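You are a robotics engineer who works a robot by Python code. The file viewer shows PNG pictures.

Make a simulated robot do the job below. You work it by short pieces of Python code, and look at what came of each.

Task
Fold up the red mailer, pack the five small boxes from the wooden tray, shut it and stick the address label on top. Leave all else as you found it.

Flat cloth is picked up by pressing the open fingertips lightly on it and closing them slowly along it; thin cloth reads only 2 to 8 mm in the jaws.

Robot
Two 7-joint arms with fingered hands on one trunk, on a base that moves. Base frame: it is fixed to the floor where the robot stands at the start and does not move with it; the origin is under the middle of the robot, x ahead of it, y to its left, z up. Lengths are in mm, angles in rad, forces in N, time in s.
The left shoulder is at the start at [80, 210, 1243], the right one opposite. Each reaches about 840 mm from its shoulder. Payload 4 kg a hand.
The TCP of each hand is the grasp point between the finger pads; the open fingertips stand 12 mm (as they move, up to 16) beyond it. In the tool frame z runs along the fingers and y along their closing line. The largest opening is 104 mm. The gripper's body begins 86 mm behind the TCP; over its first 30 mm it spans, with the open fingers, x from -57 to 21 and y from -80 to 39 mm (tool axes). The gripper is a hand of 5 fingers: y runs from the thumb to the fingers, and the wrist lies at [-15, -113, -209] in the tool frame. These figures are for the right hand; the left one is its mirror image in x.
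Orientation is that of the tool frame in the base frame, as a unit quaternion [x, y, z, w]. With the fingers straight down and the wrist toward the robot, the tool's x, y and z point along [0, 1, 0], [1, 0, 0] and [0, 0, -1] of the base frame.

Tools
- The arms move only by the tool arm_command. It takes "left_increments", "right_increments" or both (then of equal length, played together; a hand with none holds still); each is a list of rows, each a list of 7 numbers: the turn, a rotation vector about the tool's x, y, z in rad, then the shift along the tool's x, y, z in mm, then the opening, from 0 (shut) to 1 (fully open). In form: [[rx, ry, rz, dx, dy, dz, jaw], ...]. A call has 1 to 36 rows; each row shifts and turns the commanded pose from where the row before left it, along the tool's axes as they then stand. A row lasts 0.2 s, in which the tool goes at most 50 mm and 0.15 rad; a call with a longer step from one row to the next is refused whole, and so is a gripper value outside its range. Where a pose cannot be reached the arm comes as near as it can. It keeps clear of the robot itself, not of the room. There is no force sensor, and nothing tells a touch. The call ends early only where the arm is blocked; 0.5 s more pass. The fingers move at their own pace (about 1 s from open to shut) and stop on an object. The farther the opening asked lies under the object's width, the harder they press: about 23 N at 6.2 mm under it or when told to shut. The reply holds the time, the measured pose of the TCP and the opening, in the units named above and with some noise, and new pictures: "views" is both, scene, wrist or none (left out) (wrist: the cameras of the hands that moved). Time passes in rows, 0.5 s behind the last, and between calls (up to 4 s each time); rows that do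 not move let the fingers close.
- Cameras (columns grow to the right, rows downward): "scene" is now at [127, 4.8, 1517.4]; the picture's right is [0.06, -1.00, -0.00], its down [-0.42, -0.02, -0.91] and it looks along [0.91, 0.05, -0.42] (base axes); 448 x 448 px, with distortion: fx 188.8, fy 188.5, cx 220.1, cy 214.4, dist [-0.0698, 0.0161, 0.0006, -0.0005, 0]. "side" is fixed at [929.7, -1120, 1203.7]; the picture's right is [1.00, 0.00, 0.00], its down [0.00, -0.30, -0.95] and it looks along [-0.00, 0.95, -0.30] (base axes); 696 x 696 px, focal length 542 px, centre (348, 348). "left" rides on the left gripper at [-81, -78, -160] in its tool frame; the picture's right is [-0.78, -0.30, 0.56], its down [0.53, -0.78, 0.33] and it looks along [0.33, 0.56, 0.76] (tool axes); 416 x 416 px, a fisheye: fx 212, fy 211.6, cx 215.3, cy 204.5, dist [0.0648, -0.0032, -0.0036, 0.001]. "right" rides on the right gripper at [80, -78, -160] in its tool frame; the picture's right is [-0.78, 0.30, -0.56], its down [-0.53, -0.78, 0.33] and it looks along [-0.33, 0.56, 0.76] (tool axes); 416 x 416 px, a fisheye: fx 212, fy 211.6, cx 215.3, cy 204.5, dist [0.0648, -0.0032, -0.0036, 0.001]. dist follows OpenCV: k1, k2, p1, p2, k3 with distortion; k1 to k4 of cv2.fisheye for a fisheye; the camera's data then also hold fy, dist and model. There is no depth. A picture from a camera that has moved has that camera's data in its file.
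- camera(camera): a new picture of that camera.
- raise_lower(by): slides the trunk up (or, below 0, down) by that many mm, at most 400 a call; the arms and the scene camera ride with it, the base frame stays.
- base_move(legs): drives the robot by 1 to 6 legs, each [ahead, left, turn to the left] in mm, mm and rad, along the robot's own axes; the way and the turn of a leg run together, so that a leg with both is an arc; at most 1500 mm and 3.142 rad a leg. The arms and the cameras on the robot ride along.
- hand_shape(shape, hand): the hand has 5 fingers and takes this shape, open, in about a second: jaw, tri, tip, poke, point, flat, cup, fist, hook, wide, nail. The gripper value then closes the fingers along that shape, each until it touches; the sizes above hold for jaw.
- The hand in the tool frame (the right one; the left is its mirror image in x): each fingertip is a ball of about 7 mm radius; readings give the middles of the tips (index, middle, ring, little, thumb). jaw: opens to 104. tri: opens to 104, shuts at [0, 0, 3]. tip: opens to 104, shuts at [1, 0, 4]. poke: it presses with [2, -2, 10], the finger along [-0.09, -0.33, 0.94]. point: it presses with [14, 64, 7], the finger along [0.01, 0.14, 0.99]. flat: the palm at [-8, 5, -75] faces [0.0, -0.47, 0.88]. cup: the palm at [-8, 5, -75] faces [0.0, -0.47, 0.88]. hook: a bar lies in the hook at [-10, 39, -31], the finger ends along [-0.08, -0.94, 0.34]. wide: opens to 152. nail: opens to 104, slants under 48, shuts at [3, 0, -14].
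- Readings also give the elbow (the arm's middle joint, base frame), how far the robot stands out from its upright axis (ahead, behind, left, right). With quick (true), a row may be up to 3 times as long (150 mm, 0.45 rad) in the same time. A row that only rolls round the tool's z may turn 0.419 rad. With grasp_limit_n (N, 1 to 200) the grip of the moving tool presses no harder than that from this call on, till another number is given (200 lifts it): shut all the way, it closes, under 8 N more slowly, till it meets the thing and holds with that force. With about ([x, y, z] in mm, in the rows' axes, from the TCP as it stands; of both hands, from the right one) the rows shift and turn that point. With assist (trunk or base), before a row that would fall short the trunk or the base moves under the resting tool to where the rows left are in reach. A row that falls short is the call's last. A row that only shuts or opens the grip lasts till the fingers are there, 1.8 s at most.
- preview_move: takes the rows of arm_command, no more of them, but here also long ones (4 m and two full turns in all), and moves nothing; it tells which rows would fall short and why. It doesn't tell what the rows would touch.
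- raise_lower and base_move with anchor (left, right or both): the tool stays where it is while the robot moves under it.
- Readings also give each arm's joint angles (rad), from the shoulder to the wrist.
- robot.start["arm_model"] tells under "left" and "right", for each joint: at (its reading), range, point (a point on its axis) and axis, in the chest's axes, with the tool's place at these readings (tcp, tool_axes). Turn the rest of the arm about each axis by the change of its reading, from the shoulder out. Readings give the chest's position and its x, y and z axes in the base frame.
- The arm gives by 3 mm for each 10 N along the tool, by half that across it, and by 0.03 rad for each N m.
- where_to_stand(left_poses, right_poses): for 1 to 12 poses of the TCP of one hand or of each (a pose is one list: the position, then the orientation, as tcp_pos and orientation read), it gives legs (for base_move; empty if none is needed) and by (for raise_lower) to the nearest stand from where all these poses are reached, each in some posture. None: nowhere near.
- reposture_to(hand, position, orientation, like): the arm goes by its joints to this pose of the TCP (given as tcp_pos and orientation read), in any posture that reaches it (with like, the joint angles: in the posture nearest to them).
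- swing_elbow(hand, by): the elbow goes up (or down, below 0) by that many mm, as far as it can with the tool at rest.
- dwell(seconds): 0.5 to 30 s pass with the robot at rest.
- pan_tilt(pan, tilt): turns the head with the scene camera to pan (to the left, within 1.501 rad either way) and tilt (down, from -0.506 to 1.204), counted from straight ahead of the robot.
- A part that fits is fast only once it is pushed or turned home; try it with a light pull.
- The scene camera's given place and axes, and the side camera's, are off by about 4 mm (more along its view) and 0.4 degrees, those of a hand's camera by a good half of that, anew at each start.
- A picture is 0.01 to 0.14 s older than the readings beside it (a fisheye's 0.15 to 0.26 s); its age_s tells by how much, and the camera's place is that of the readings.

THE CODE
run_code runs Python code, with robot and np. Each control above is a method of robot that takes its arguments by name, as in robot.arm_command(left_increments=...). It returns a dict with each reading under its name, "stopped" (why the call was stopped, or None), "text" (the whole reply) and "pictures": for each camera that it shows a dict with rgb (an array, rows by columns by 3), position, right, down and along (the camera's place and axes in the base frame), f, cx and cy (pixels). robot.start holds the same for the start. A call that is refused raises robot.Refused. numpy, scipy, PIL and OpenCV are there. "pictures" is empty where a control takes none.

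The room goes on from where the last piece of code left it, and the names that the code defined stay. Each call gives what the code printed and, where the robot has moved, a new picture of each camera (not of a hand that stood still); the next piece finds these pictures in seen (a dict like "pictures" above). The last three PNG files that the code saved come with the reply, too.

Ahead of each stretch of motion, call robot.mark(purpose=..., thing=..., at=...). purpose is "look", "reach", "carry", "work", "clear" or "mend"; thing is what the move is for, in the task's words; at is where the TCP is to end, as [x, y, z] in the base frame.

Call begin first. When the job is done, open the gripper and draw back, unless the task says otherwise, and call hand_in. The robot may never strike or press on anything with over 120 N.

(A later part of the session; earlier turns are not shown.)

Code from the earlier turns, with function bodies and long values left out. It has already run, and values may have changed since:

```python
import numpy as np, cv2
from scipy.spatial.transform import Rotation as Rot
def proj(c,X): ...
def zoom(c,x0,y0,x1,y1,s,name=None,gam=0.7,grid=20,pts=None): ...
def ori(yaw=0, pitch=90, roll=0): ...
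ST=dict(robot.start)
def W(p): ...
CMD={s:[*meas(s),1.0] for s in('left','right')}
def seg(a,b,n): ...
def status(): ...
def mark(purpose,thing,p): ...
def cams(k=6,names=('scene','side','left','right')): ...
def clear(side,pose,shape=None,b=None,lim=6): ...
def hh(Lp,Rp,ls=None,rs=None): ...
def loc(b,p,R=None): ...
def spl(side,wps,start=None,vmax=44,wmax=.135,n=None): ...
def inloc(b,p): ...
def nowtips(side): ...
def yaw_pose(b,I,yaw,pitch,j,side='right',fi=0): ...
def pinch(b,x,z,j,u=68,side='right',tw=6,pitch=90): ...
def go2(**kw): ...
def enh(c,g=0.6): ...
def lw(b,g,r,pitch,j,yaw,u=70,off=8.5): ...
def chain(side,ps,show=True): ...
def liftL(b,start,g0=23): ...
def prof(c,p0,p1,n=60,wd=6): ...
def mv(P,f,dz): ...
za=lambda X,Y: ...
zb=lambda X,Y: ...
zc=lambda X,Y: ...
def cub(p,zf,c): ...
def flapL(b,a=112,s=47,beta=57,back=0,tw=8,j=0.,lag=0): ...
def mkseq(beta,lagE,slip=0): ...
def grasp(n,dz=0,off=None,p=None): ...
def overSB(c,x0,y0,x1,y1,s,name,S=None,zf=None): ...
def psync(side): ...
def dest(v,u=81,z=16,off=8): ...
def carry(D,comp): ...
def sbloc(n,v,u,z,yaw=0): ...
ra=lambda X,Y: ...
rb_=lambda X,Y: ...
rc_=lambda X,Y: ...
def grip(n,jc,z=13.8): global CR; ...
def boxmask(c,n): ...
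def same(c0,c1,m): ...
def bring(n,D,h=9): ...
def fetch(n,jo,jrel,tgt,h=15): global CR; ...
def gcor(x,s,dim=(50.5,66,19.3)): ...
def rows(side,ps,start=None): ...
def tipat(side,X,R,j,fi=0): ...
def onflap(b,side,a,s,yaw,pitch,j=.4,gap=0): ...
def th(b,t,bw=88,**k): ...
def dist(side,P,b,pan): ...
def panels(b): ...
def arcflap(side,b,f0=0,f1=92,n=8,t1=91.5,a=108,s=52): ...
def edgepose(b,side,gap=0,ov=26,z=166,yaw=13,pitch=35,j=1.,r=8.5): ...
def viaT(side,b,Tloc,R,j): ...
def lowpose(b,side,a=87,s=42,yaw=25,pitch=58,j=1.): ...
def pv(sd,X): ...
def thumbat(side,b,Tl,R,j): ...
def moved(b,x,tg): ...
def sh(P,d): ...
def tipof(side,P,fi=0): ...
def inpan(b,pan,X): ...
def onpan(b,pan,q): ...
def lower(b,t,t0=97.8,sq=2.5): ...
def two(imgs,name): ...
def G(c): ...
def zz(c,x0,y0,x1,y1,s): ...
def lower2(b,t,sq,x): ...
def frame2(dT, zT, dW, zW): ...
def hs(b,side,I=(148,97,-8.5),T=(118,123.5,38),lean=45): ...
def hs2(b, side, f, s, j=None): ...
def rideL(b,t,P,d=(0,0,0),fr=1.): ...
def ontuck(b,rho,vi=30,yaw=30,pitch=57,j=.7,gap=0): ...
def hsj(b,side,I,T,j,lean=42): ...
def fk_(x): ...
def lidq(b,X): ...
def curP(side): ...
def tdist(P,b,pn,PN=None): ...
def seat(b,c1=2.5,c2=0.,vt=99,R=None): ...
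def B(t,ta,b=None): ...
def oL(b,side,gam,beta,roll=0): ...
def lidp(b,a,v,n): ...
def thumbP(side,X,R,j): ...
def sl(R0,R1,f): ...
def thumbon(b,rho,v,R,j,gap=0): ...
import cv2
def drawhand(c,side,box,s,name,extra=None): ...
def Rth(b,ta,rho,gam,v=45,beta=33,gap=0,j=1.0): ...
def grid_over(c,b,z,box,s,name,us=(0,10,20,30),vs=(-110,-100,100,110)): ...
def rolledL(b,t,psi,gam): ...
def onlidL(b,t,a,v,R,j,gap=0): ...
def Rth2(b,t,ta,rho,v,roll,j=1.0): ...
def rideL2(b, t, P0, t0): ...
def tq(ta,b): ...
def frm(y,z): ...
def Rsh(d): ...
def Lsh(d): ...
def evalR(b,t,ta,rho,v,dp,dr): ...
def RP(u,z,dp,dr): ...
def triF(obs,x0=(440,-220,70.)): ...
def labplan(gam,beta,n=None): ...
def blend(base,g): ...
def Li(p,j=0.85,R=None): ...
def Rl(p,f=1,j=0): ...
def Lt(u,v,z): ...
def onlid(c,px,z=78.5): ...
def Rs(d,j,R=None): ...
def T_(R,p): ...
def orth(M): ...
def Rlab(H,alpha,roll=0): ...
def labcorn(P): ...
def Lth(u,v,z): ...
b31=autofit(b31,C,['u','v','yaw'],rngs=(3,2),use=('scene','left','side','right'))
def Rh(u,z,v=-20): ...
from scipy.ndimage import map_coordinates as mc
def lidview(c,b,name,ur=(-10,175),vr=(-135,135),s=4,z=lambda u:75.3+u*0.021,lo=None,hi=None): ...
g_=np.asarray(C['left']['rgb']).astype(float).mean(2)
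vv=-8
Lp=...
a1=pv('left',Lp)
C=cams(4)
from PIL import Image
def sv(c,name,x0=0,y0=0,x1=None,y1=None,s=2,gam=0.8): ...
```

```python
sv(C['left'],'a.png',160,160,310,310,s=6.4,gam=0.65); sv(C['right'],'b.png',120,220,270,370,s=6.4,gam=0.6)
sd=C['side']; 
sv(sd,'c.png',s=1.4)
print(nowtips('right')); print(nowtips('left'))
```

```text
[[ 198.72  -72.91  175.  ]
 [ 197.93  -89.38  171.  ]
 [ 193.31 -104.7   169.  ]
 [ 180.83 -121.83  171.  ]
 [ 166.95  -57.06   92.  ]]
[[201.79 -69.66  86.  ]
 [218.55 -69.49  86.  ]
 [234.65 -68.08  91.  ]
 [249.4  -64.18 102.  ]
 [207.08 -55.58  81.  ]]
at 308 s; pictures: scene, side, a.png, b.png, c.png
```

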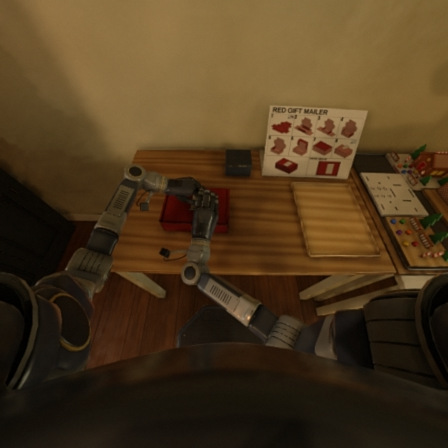

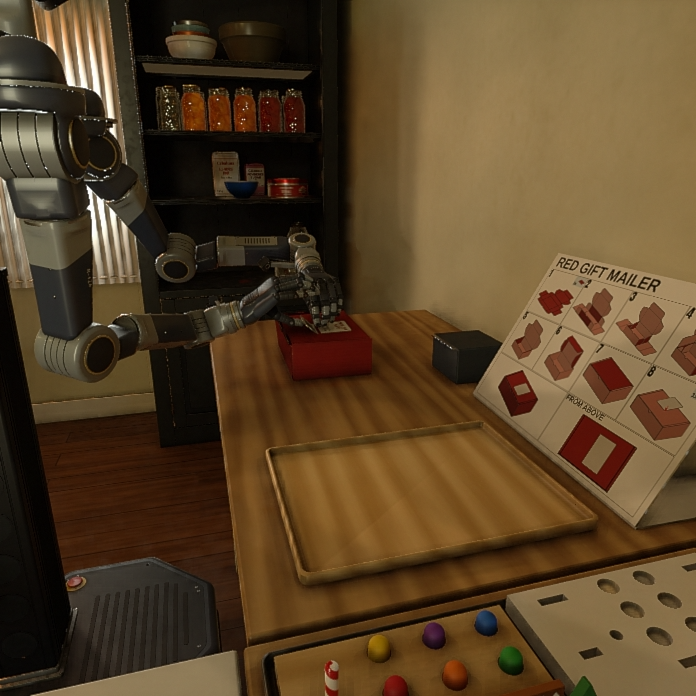

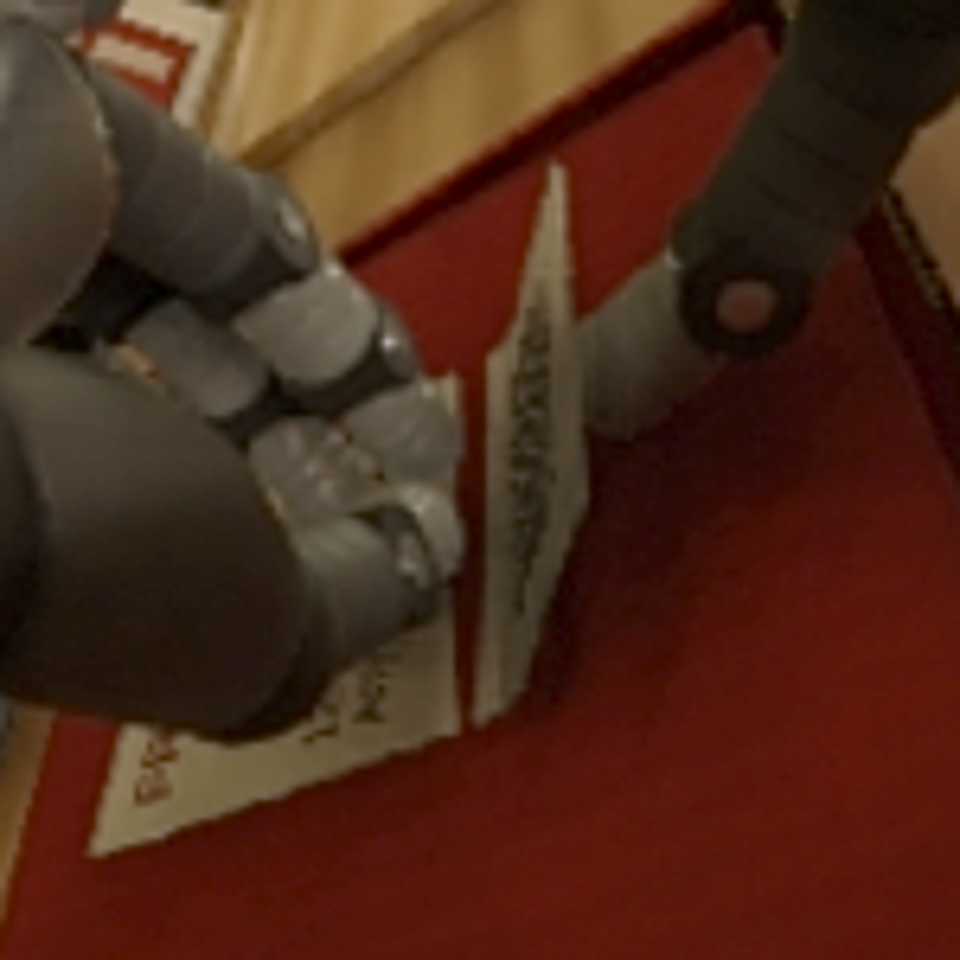

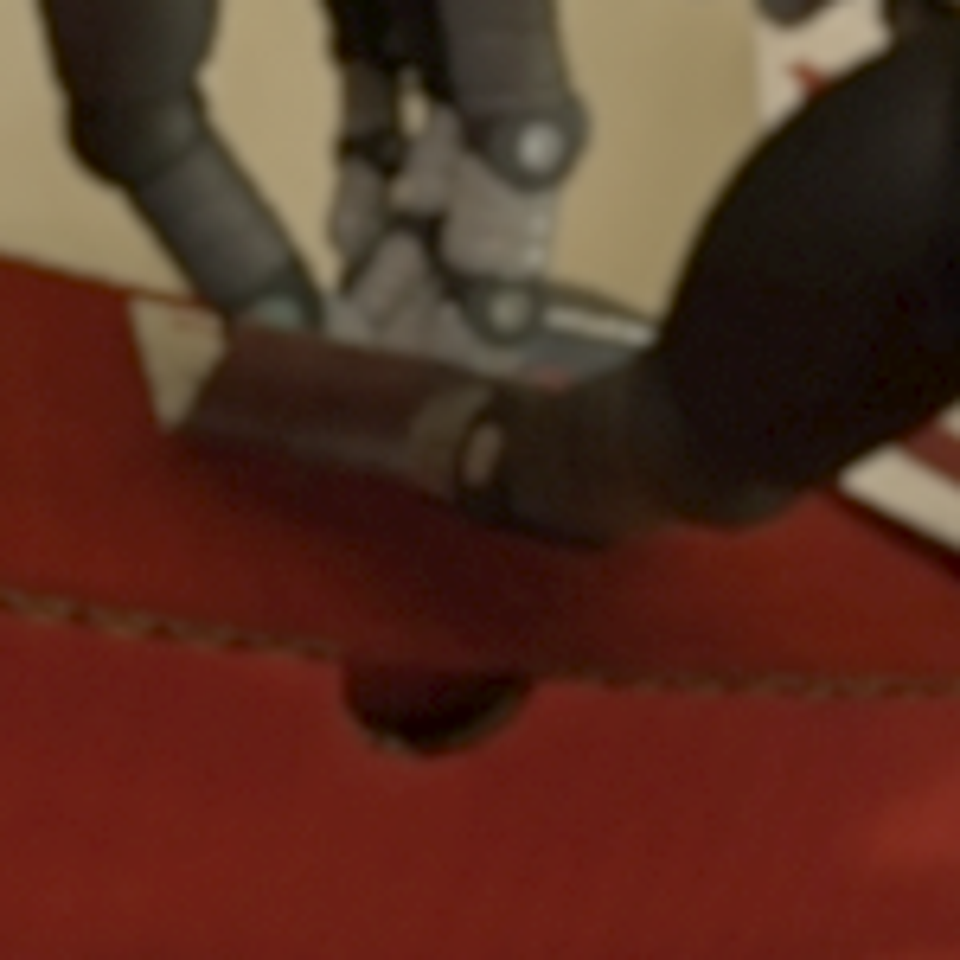

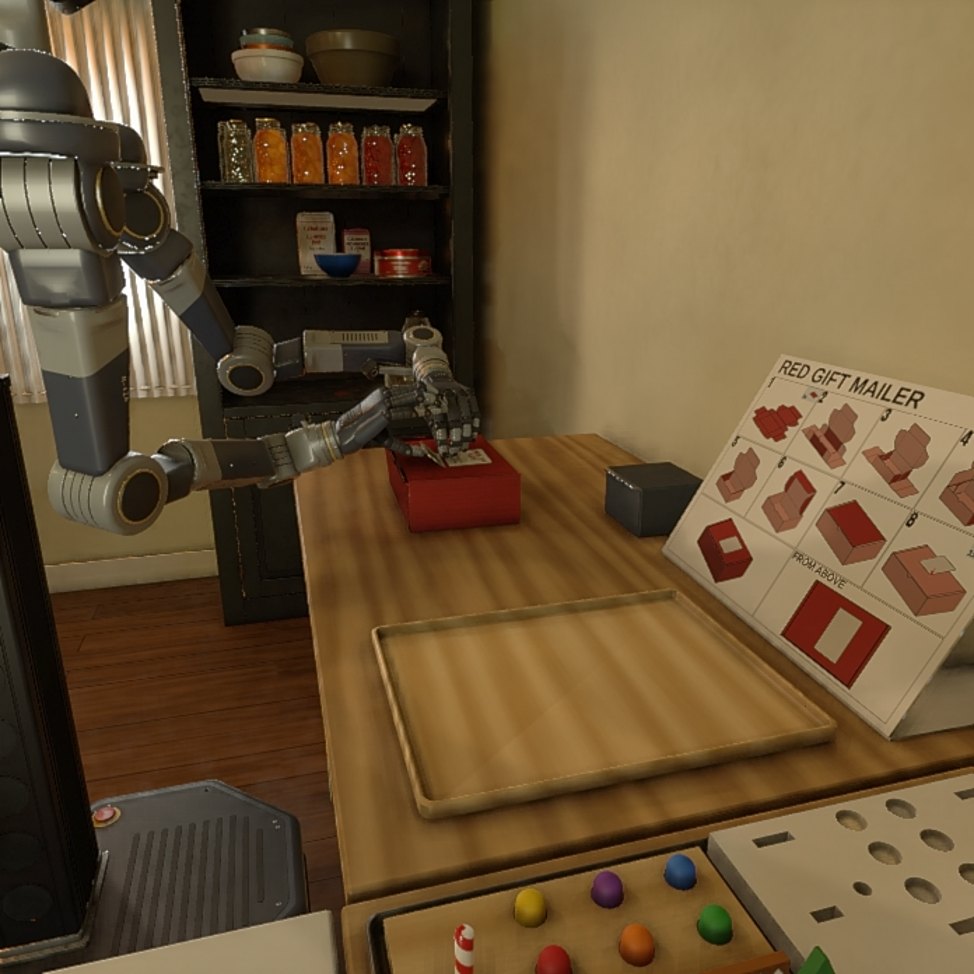

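```python
P0=CMD['right']; print(P0[0], Rh(54.5,78)[0], Rh(47.5,78)[0], type(Rh(47.5,78)), len(Rh(47.5,78)))
print(Rh(47.5,78))
```

```text
[179.95 -68.36 134.3 ] [179.95 -68.36 134.3 ] [172.95 -68.04 134.3 ] <class 'tuple'> 3
(side, wps, start=None, vmax=44, wmax=0.135, n=None)
(array([172.95, -68.04, 134.3 ]), array([[ 0.04,  0.32,  0.95],
       [ 0.97, -0.24,  0.04],
       [ 0.24,  0.92, -0.32]]), 0.7)
at 308 s; pictures: none, as the robot has not moved
```

```python
T1=Rh(47.5,78)
mark('mend','address label',T1[0])
go2(R=seg(CMD['right'],T1,3))
C=cams(4)
sv(C['left'],'a.png',160,160,310,310,s=6.4,gam=0.65); sv(C['right'],'b.png',120,220,270,370,s=6.4,gam=0.6); sv(C['side'],'c.png',265,280,375,390,s=8.5,gam=0.7)
```

```text
t 309.0
left p [207.2 -57.6  92. ] err [0.9 0.5 7.4] rot [-0.7  0.5  0.2] w 6.3 jaw q [0.593, 0.735, -0.876, 1.03, 1.684, -1.422, -1.529] el [-83. 188. 208.]
right p [172.2 -68.  136. ] err [-0.8  0.   1.7] rot [ 0.3 -0.3  0.1] w 73.3 wide q [-1.419, 0.209, 0.485, 1.164, 1.049, 1.19, -0.939] el [-235. -306.  144.]
at 309 s; pictures: scene, right, side, a.png, b.png, c.png
```

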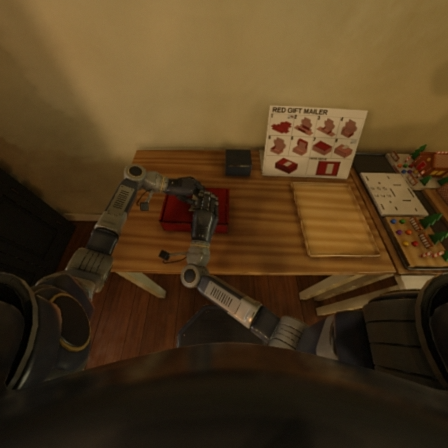

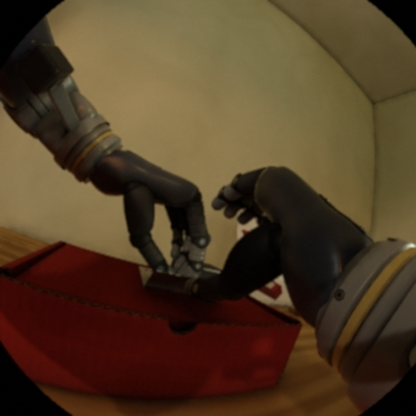

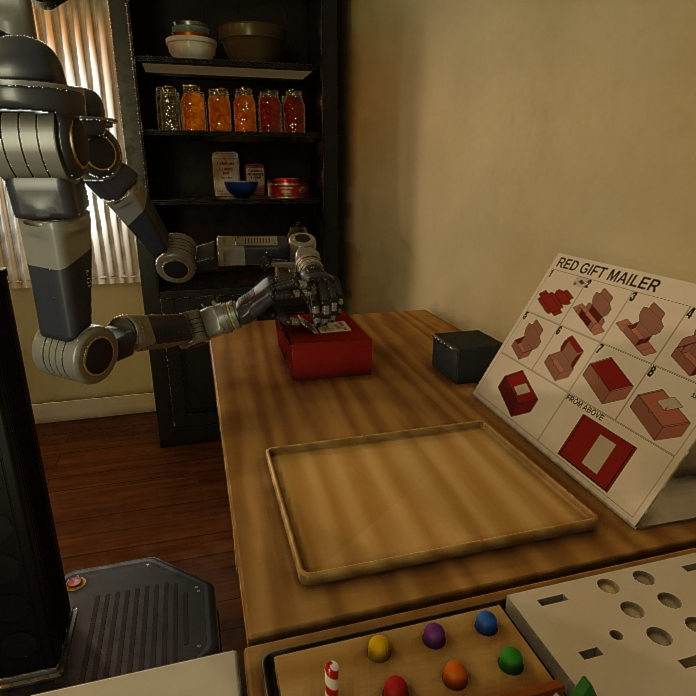

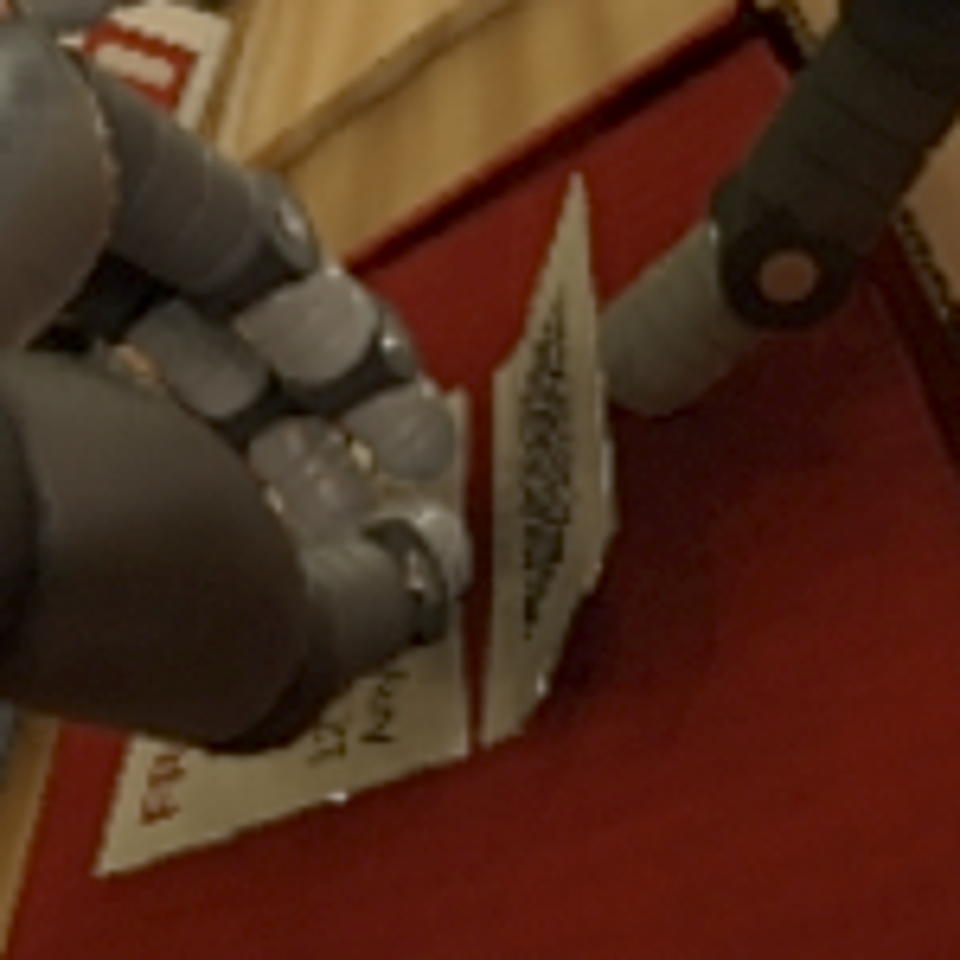

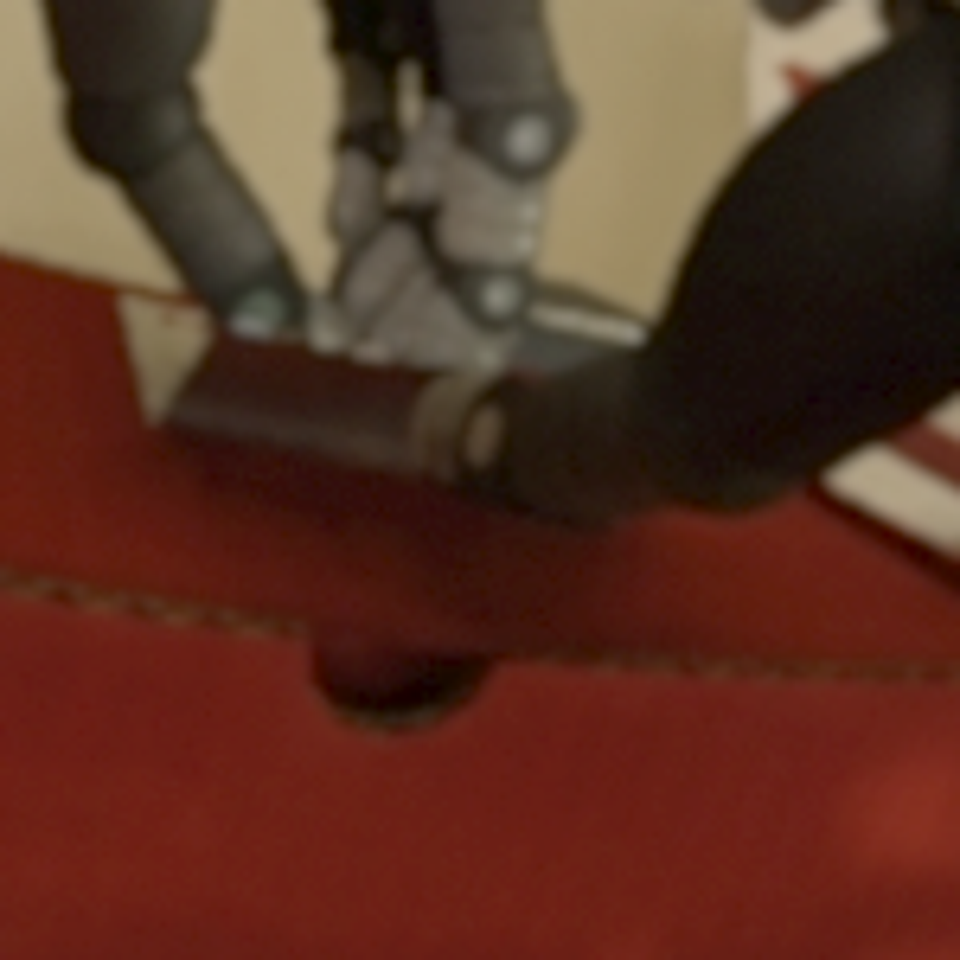

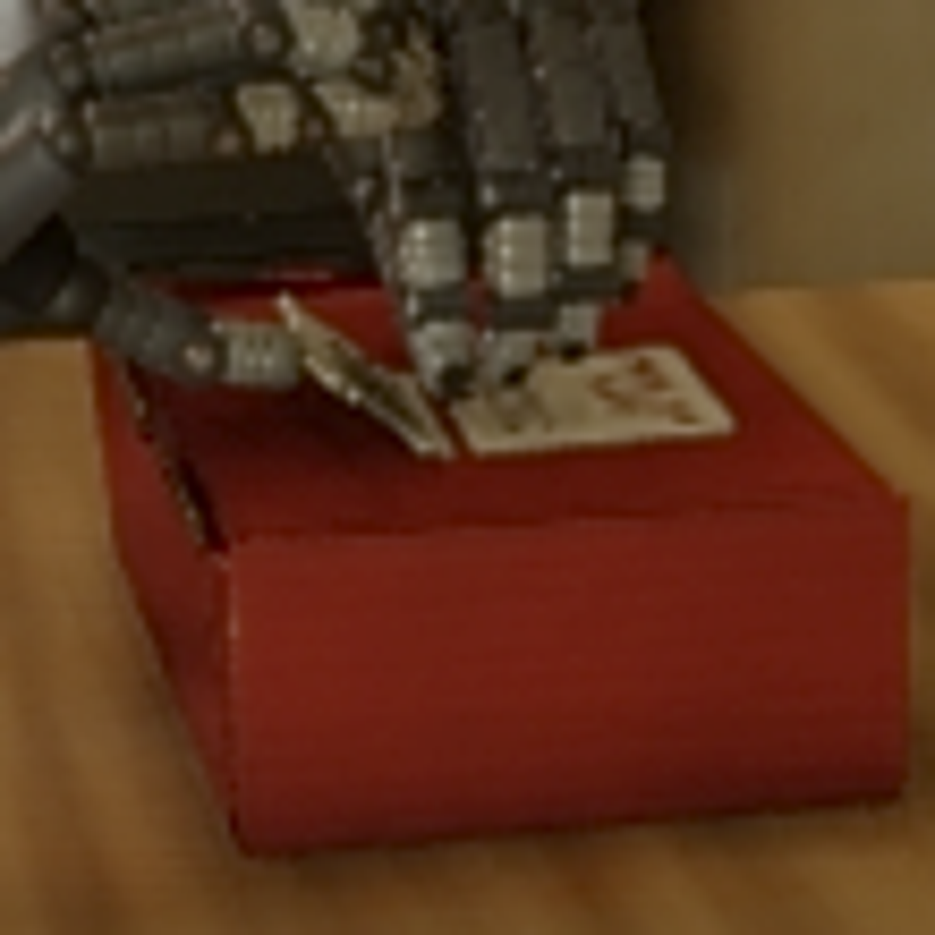

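```python
T1=Rh(39.5,78)
mark('mend','address label',T1[0])
go2(R=seg(CMD['right'],T1,3))
C=cams(4)
sv(C['left'],'a.png',160,160,310,310,s=6.4,gam=0.65); sv(C['right'],'b.png',120,220,270,370,s=6.4,gam=0.6); sv(C['side'],'c.png',265,280,375,390,s=8.5,gam=0.7)
```

```text
t 310.1
left p [207.5 -59.7  93.4] err [ 1.2 -1.6  8.8] rot [-0.7  0.5  0.2] w 6.7 jaw q [0.593, 0.737, -0.876, 1.031, 1.686, -1.422, -1.527] el [-83. 188. 208.]
right p [166.3 -67.4 136.2] err [1.4 0.3 1.9] rot [ 0.2 -0.3  0.1] w 73.3 wide q [-1.436, 0.197, 0.478, 1.173, 1.063, 1.211, -0.946] el [-236. -307.  142.]
at 310 s; pictures: scene, right, side, a.png, b.png, c.png
```

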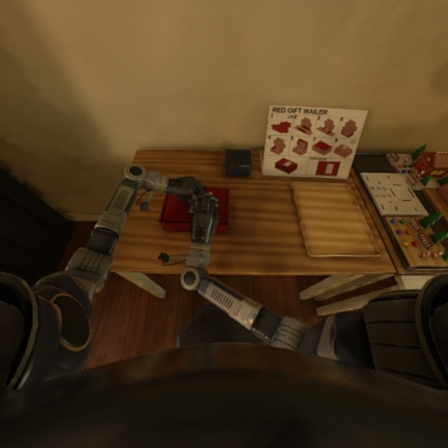

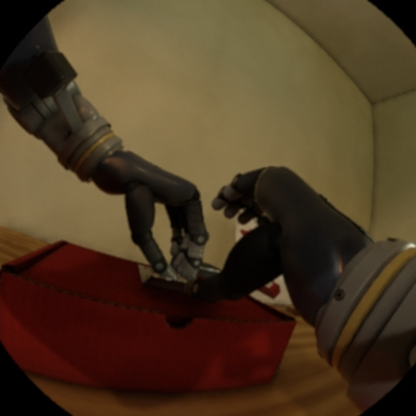

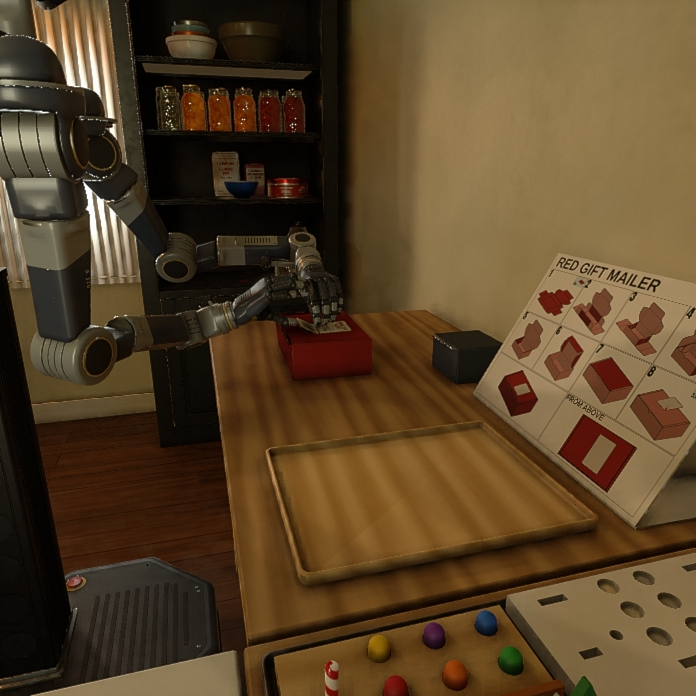

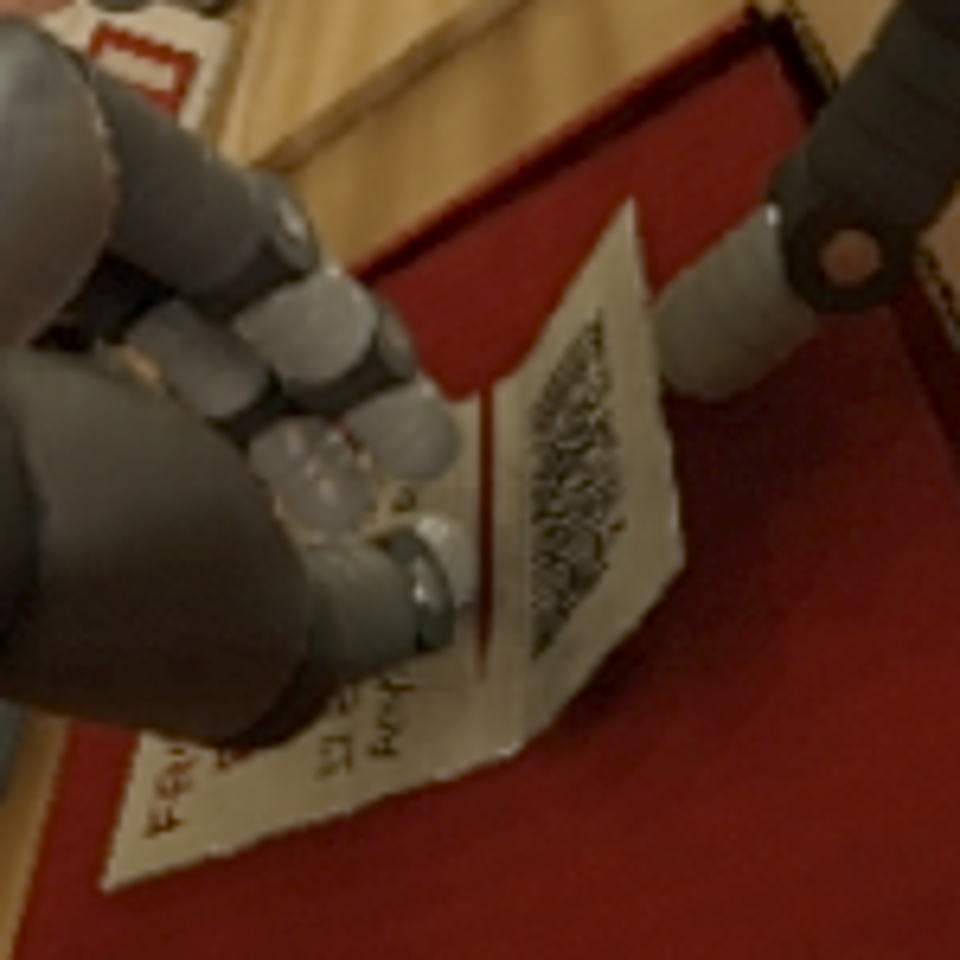

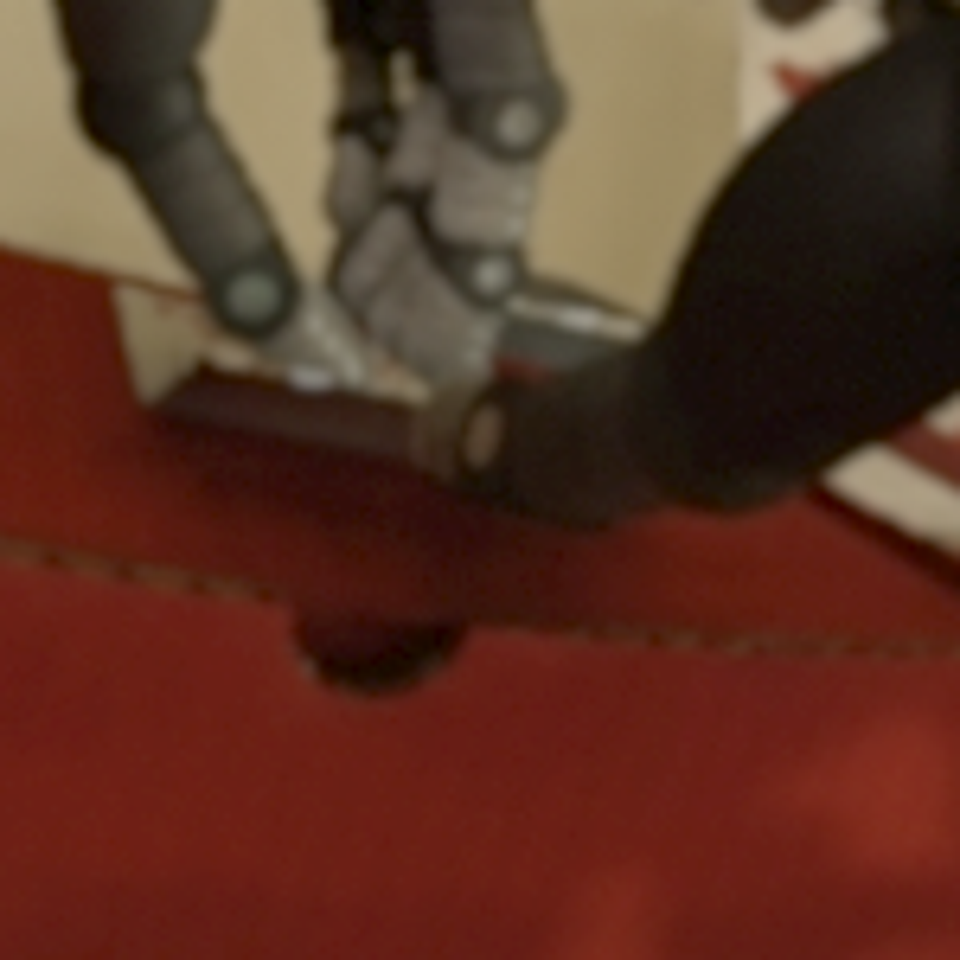

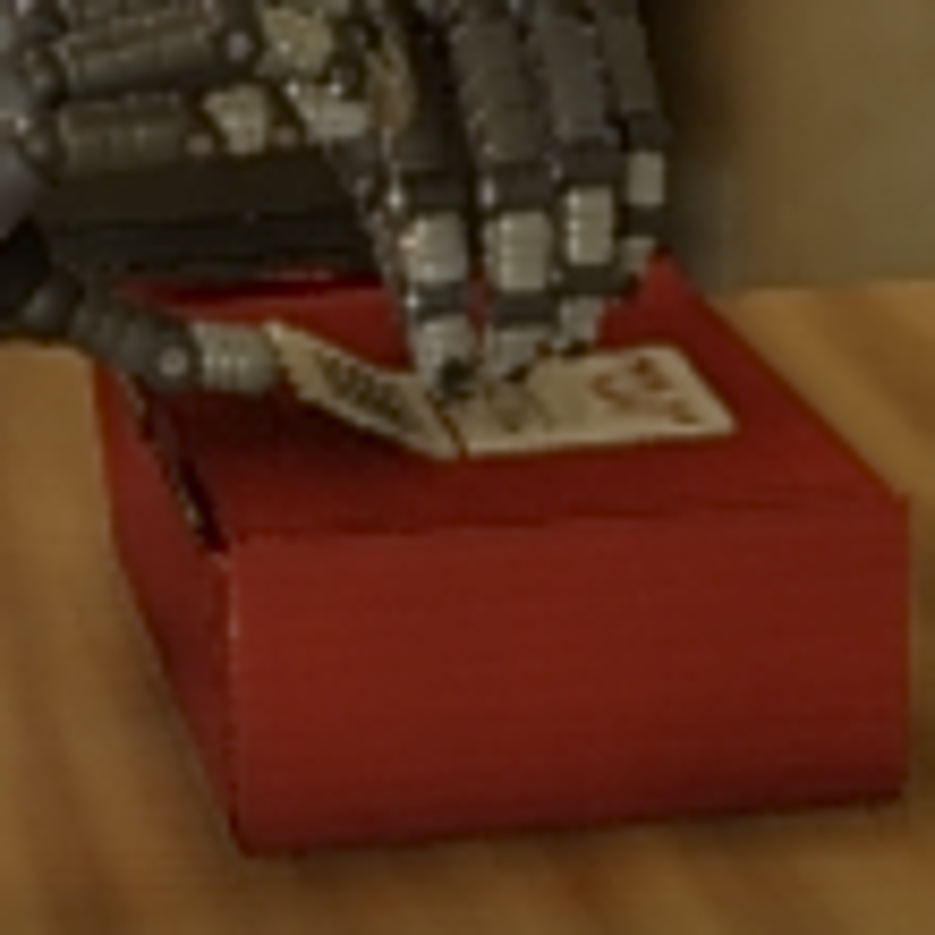

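```python
T1=Rh(27.5,79)
mark('mend','address label',T1[0])
go2(R=seg(CMD['right'],T1,3))
C=cams(4)
sv(C['left'],'a.png',160,160,310,310,s=6.4,gam=0.65); sv(C['right'],'b.png',120,220,270,370,s=6.4,gam=0.6); sv(C['side'],'c.png',265,280,375,390,s=8.5,gam=0.7)
```

```text
t 311.6
left p [207.5 -60.1  93.5] err [ 1.2 -2.   8.9] rot [-0.8  0.5  0.1] w 7.7 jaw q [0.592, 0.735, -0.876, 1.031, 1.686, -1.422, -1.527] el [-83. 188. 208.]
right p [153.9 -66.  136.5] err [0.9 1.1 1.2] rot [ 0.3 -0.3  0.1] w 73.3 wide q [-1.468, 0.182, 0.466, 1.194, 1.089, 1.244, -0.969] el [-234. -314.  140.]
at 312 s; pictures: scene, right, side, a.png, b.png, c.png
```

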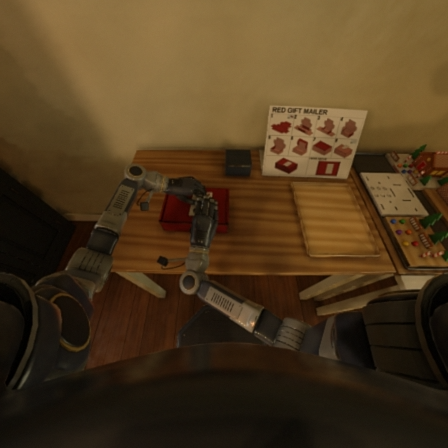

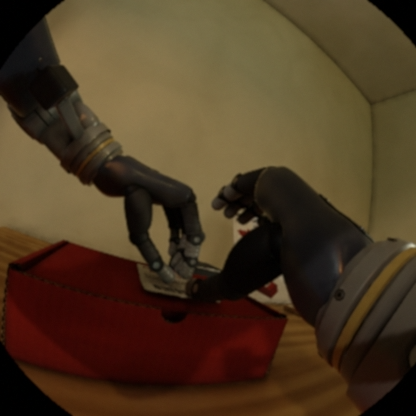

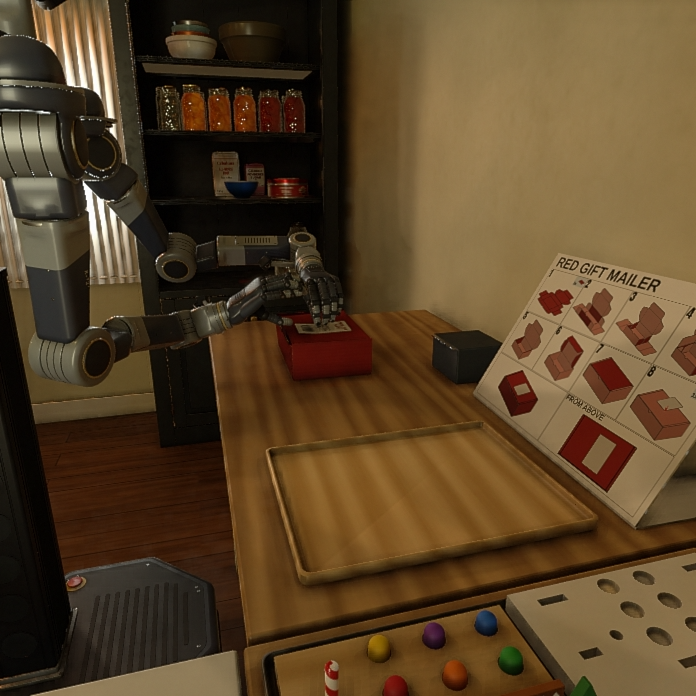

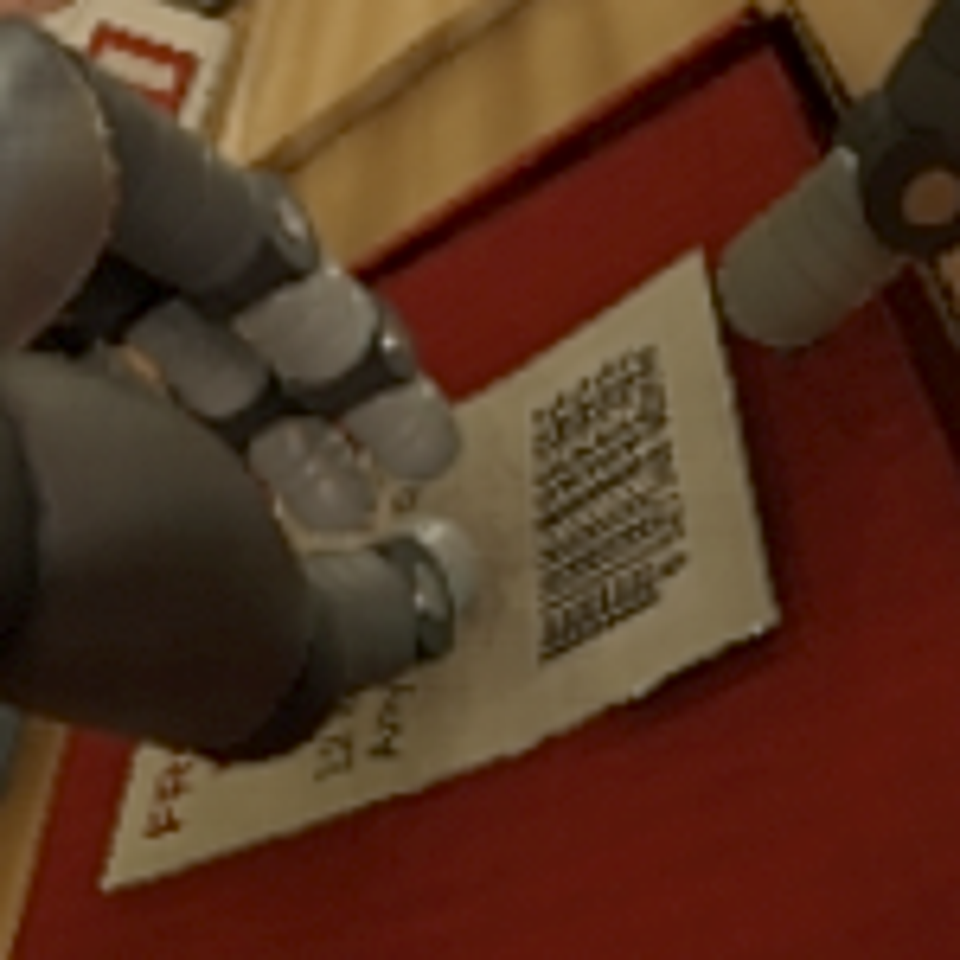

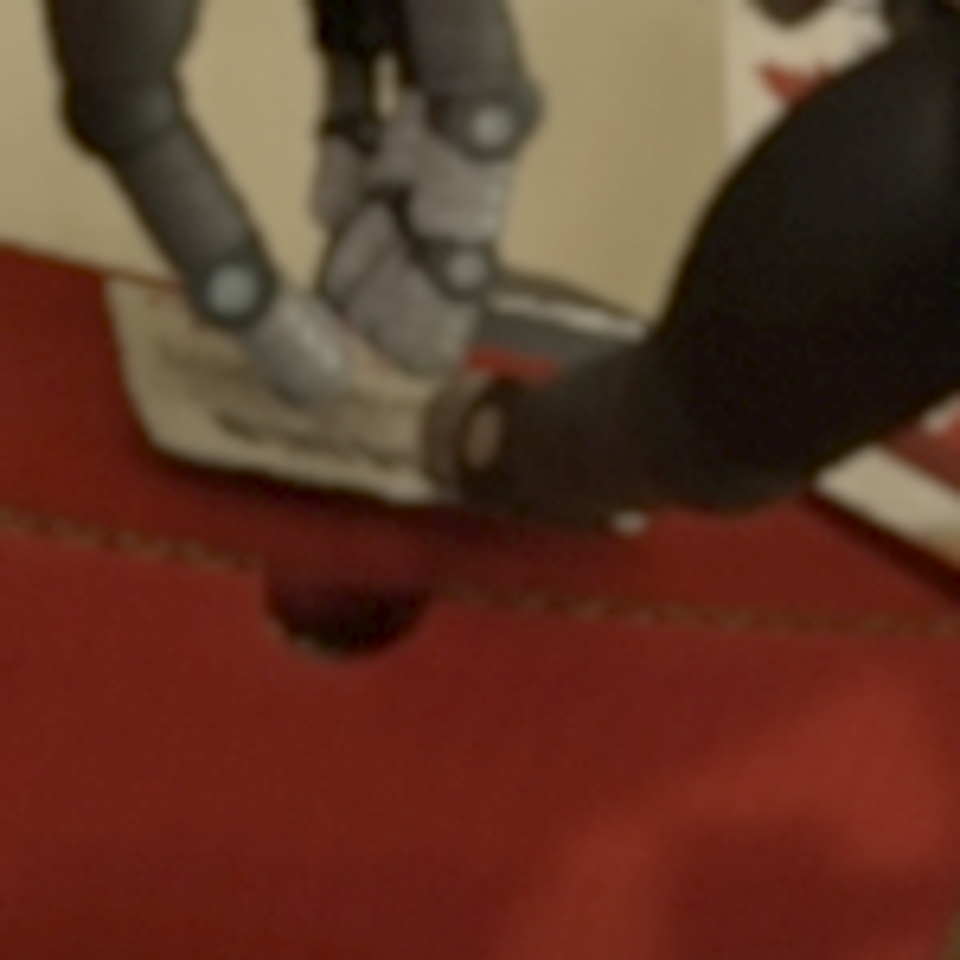

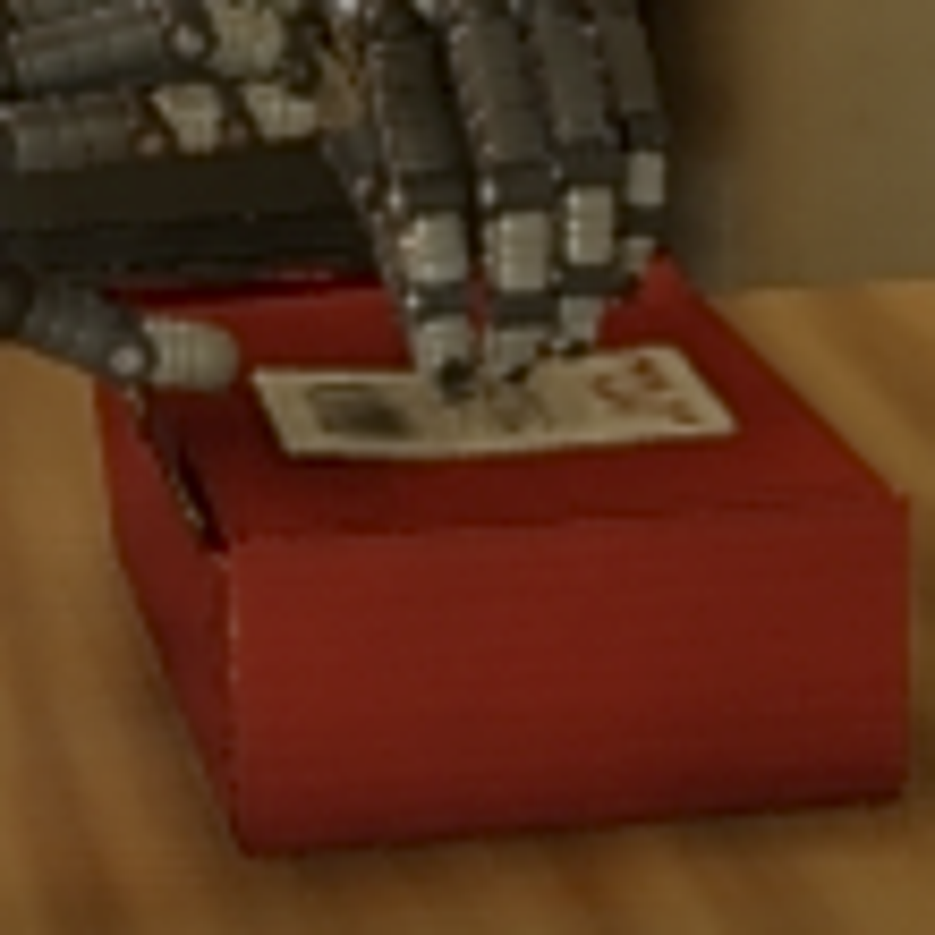

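```python
lidview(C['left'],b31,'a.png')
```

```text
at 312 s; pictures: a.png
```

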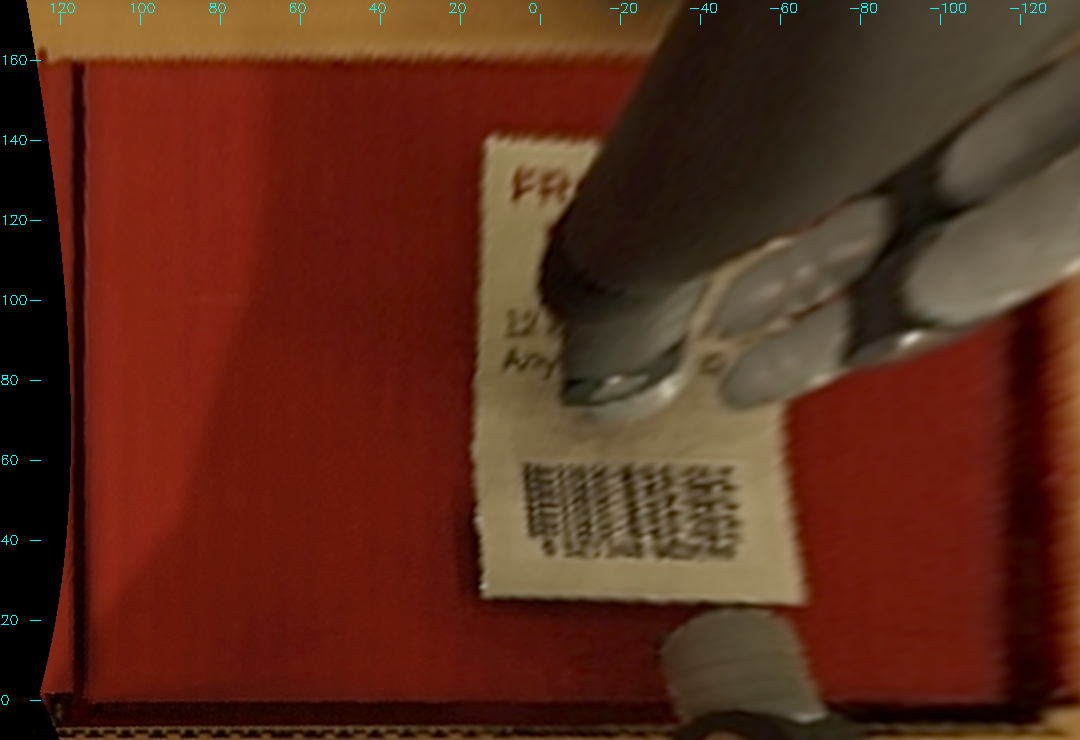

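```python
RRh=ori(18,57)
def Rth(u,v,z,R=None,j=0.05): return tipat('right',np.array(loc(b31,(u,v,z))),RRh if R is None else R,j,4)
Rc=tuple(CMD['right'])
w1=(Rc[0]+np.array([-8,-22,22.]),sl(Rc[1],RRh,0.25),0.55)
wR=[w1,Rth(40,-96,112,sl(Rc[1],RRh,0.9),0.1),Rth(45,-100,92)]
PR=spl('right',wR)+seg(Rth(45,-100,92),Rth(45,-100,80),2)
print(len(PR)); print(pv('right',PR))
for p in PR: print(p[0].round(), round(p[2],2), np.round(inloc(b31,tipof('right',p,4))), clear('right',p,'jaw',b31,8))
hh([tuple(CMD['left'])],PR,rs='jaw')
for uv in [(72,-8),(31,-8),(31,-44),(45,-44),(72,-44),(133,-44),(133,3),(31,3)]:
    Pq=Lth(*uv,83); print(uv,end=' '); hh([Pq],[PR[-1]],rs='jaw'); 
print(pv('left',spl('left',[Lth(31,-8,83),Lth(31,-44,83),Lth(134,-44,84),Lth(134,3,84),Lth(31,3,83)])))
```

```text
9
every row is in reach
[147. -80. 152.] 0.61 [ -1. -34. 115.] {}
[145. -92. 157.] 0.53 [ -3. -49. 126.] {}
[ 150. -103.  154.] 0.43 [  3. -63. 128.] {}
[ 159. -114.  148.] 0.33 [ 13. -75. 127.] {}
[ 168. -124.  139.] 0.23 [ 26. -85. 123.] {}
[ 177. -132.  126.] 0.13 [ 37. -94. 115.] {}
[ 182. -139.  100.] 0.05 [  45. -100.   92.] {'lid': ('thtip', 7)}
[ 182. -139.   94.] 0.05 [  45. -100.   86.] {'lid': ('thtip', 1)}
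[ 182. -139.   88.] 0.05 [  45. -100.   80.] {'lid': ('thtip', -5), 'dR': ('thd', 6), 'sR': ('f2tip', 8), 'iR': ('f2tip', 8)}
hand-hand (37, 5, 'f1d', 'f0tip')
(72, -8) hand-hand (41, 0, 'f1d', 'f0d')
(31, -8) hand-hand (36, 0, 'f1d', 'f0d')
(31, -44) hand-hand (2, 0, 'f1d', 'f0p')
(45, -44) hand-hand (-2, 0, 'f1d', 'f0d')
(72, -44) hand-hand (9, 0, 'f0d', 'f0d')
(133, -44) hand-hand (49, 0, 'f0d', 'f1d')
(133, 3) hand-hand (83, 0, 'f0d', 'f0d')
(31, 3) hand-hand (46, 0, 'f1d', 'f0d')
every row is in reach
at 312 s; pictures: scene, side
```

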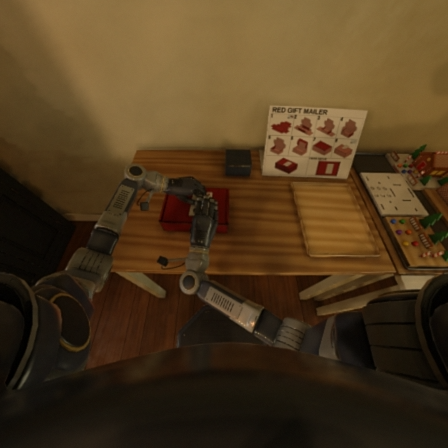

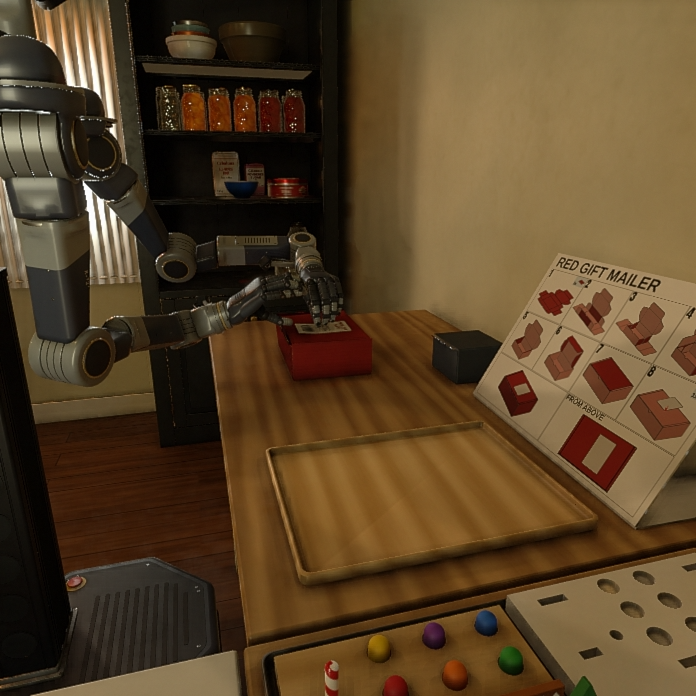

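```python
for yw,pt,uu,vv in [(18,57,45,-100),(10,57,30,-103),(18,60,28,-103),(25,60,28,-103),(10,62,24,-102)]:
    Rq=ori(yw,pt); Pq=Rth(uu,vv,83,Rq); print((yw,pt,uu,vv), clear('right',Pq,'jaw',b31,8))
    hh([Lth(u,-40,83) for u in range(30,90,5)],[Pq],rs='jaw')
```

```text
(18, 57, 45, -100) {'lid': ('thtip', -2), 'dR': ('thtip', 7)}
hand-hand (2, 3, 'f1d', 'f0d')
(10, 57, 30, -103) {'lid': ('thtip', -2), 'dR': ('thtip', 5)}
hand-hand (7, 0, 'f1d', 'f0d')
(18, 60, 28, -103) {'lid': ('thtip', -2), 'dR': ('thtip', 5)}
hand-hand (4, 0, 'f1d', 'f0d')
(25, 60, 28, -103) {'lid': ('thtip', -2), 'dR': ('thtip', 5), 'sR': ('thd', 7), 'iR': ('thd', 7)}
hand-hand (2, 0, 'f1d', 'f0d')
(10, 62, 24, -102) {'lid': ('thtip', -2), 'tuck': ('thd', 8), 'dR': ('thtip', 6)}
hand-hand (5, 0, 'f1d', 'f0d')
at 312 s; pictures: none, as the robot has not moved
```

```python
RRh=ori(12,57)
Rc=tuple(CMD['right'])
w1=(Rc[0]+np.array([-6,-26,18.]),sl(Rc[1],RRh,0.25),0.55)
wR=[w1,Rth(36,-114,114,sl(Rc[1],RRh,0.9),0.08),Rth(40,-120,94)]
PR=spl('right',wR)+seg(Rth(40,-120,94),Rth(40,-120,81),2)
print(len(PR)); t=pv('right',PR); print(t)
for p in PR: print(p[0].round(), round(p[2],2), np.round(inloc(b31,tipof('right',p,4))), clear('right',p,'jaw',b31,6))
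hh([tuple(CMD['left'])],PR,rs='jaw'); hh([Lth(u,-42,83) for u in range(30,90,5)],[PR[-1]],rs='jaw')
assert t.startswith('every')
mark('reach','red mailer',PR[-1][0])
go2(R=PR)
C=cams(4)
sv(C['left'],'a.png',150,120,330,300,s=5.3,gam=0.65); sv(C['right'],'b.png',60,140,300,380,s=4,gam=0.6); sv(C['side'],'c.png',265,280,375,390,s=8.5,gam=0.7)
```

```text
8
every row is in reach
[148. -85. 151.] 0.6 [  0. -39. 115.] {}
[ 148. -101.  153.] 0.49 [  1. -59. 123.] {}
[ 154. -118.  149.] 0.37 [  8. -78. 126.] {}
[ 162. -134.  141.] 0.25 [ 20. -95. 124.] {}
[ 171. -148.  129.] 0.13 [  32. -109.  118.] {}
[ 176. -159.  102.] 0.05 [  40. -120.   94.] {}
[ 176. -159.   96.] 0.05 [  40. -120.   87.] {'lid': ('thtip', 4), 'feR': ('thtip', 4), 'dR': ('thtip', 4), 'oR': ('thtip', 2), 'sR': ('thtip', 1), 'iR': ('thtip', 1)}
[ 176. -159.   89.] 0.05 [  40. -120.   81.] {'lid': ('thtip', -1), 'feR': ('thtip', -2), 'dR': ('thtip', -1), 'oR': ('thtip', -2), 'sR': ('thtip', -6), 'iR': ('thtip', -6)}
hand-hand (40, 0, 'f0p', 'f0tip')
hand-hand (21, 2, 'f1d', 'f0d')
t 313.7
left p [207.5 -60.1  93.7] err [ 1.2 -2.   9.1] rot [-0.6  0.7  0.1] w 7.6 jaw q [0.592, 0.737, -0.876, 1.031, 1.686, -1.422, -1.529] el [-83. 186. 212.]
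right p [ 176.5 -159.8   92.7] err [ 0.3 -0.8  3.5] rot [ 0.1 -0.1  0.3] w 5.2 wide q [-1.328, -0.119, 0.677, 1.805, 2.477, 0.668, -2.349] el [-255. -398.  145.]
at 314 s; pictures: scene, right, side, a.png, b.png, c.png
```

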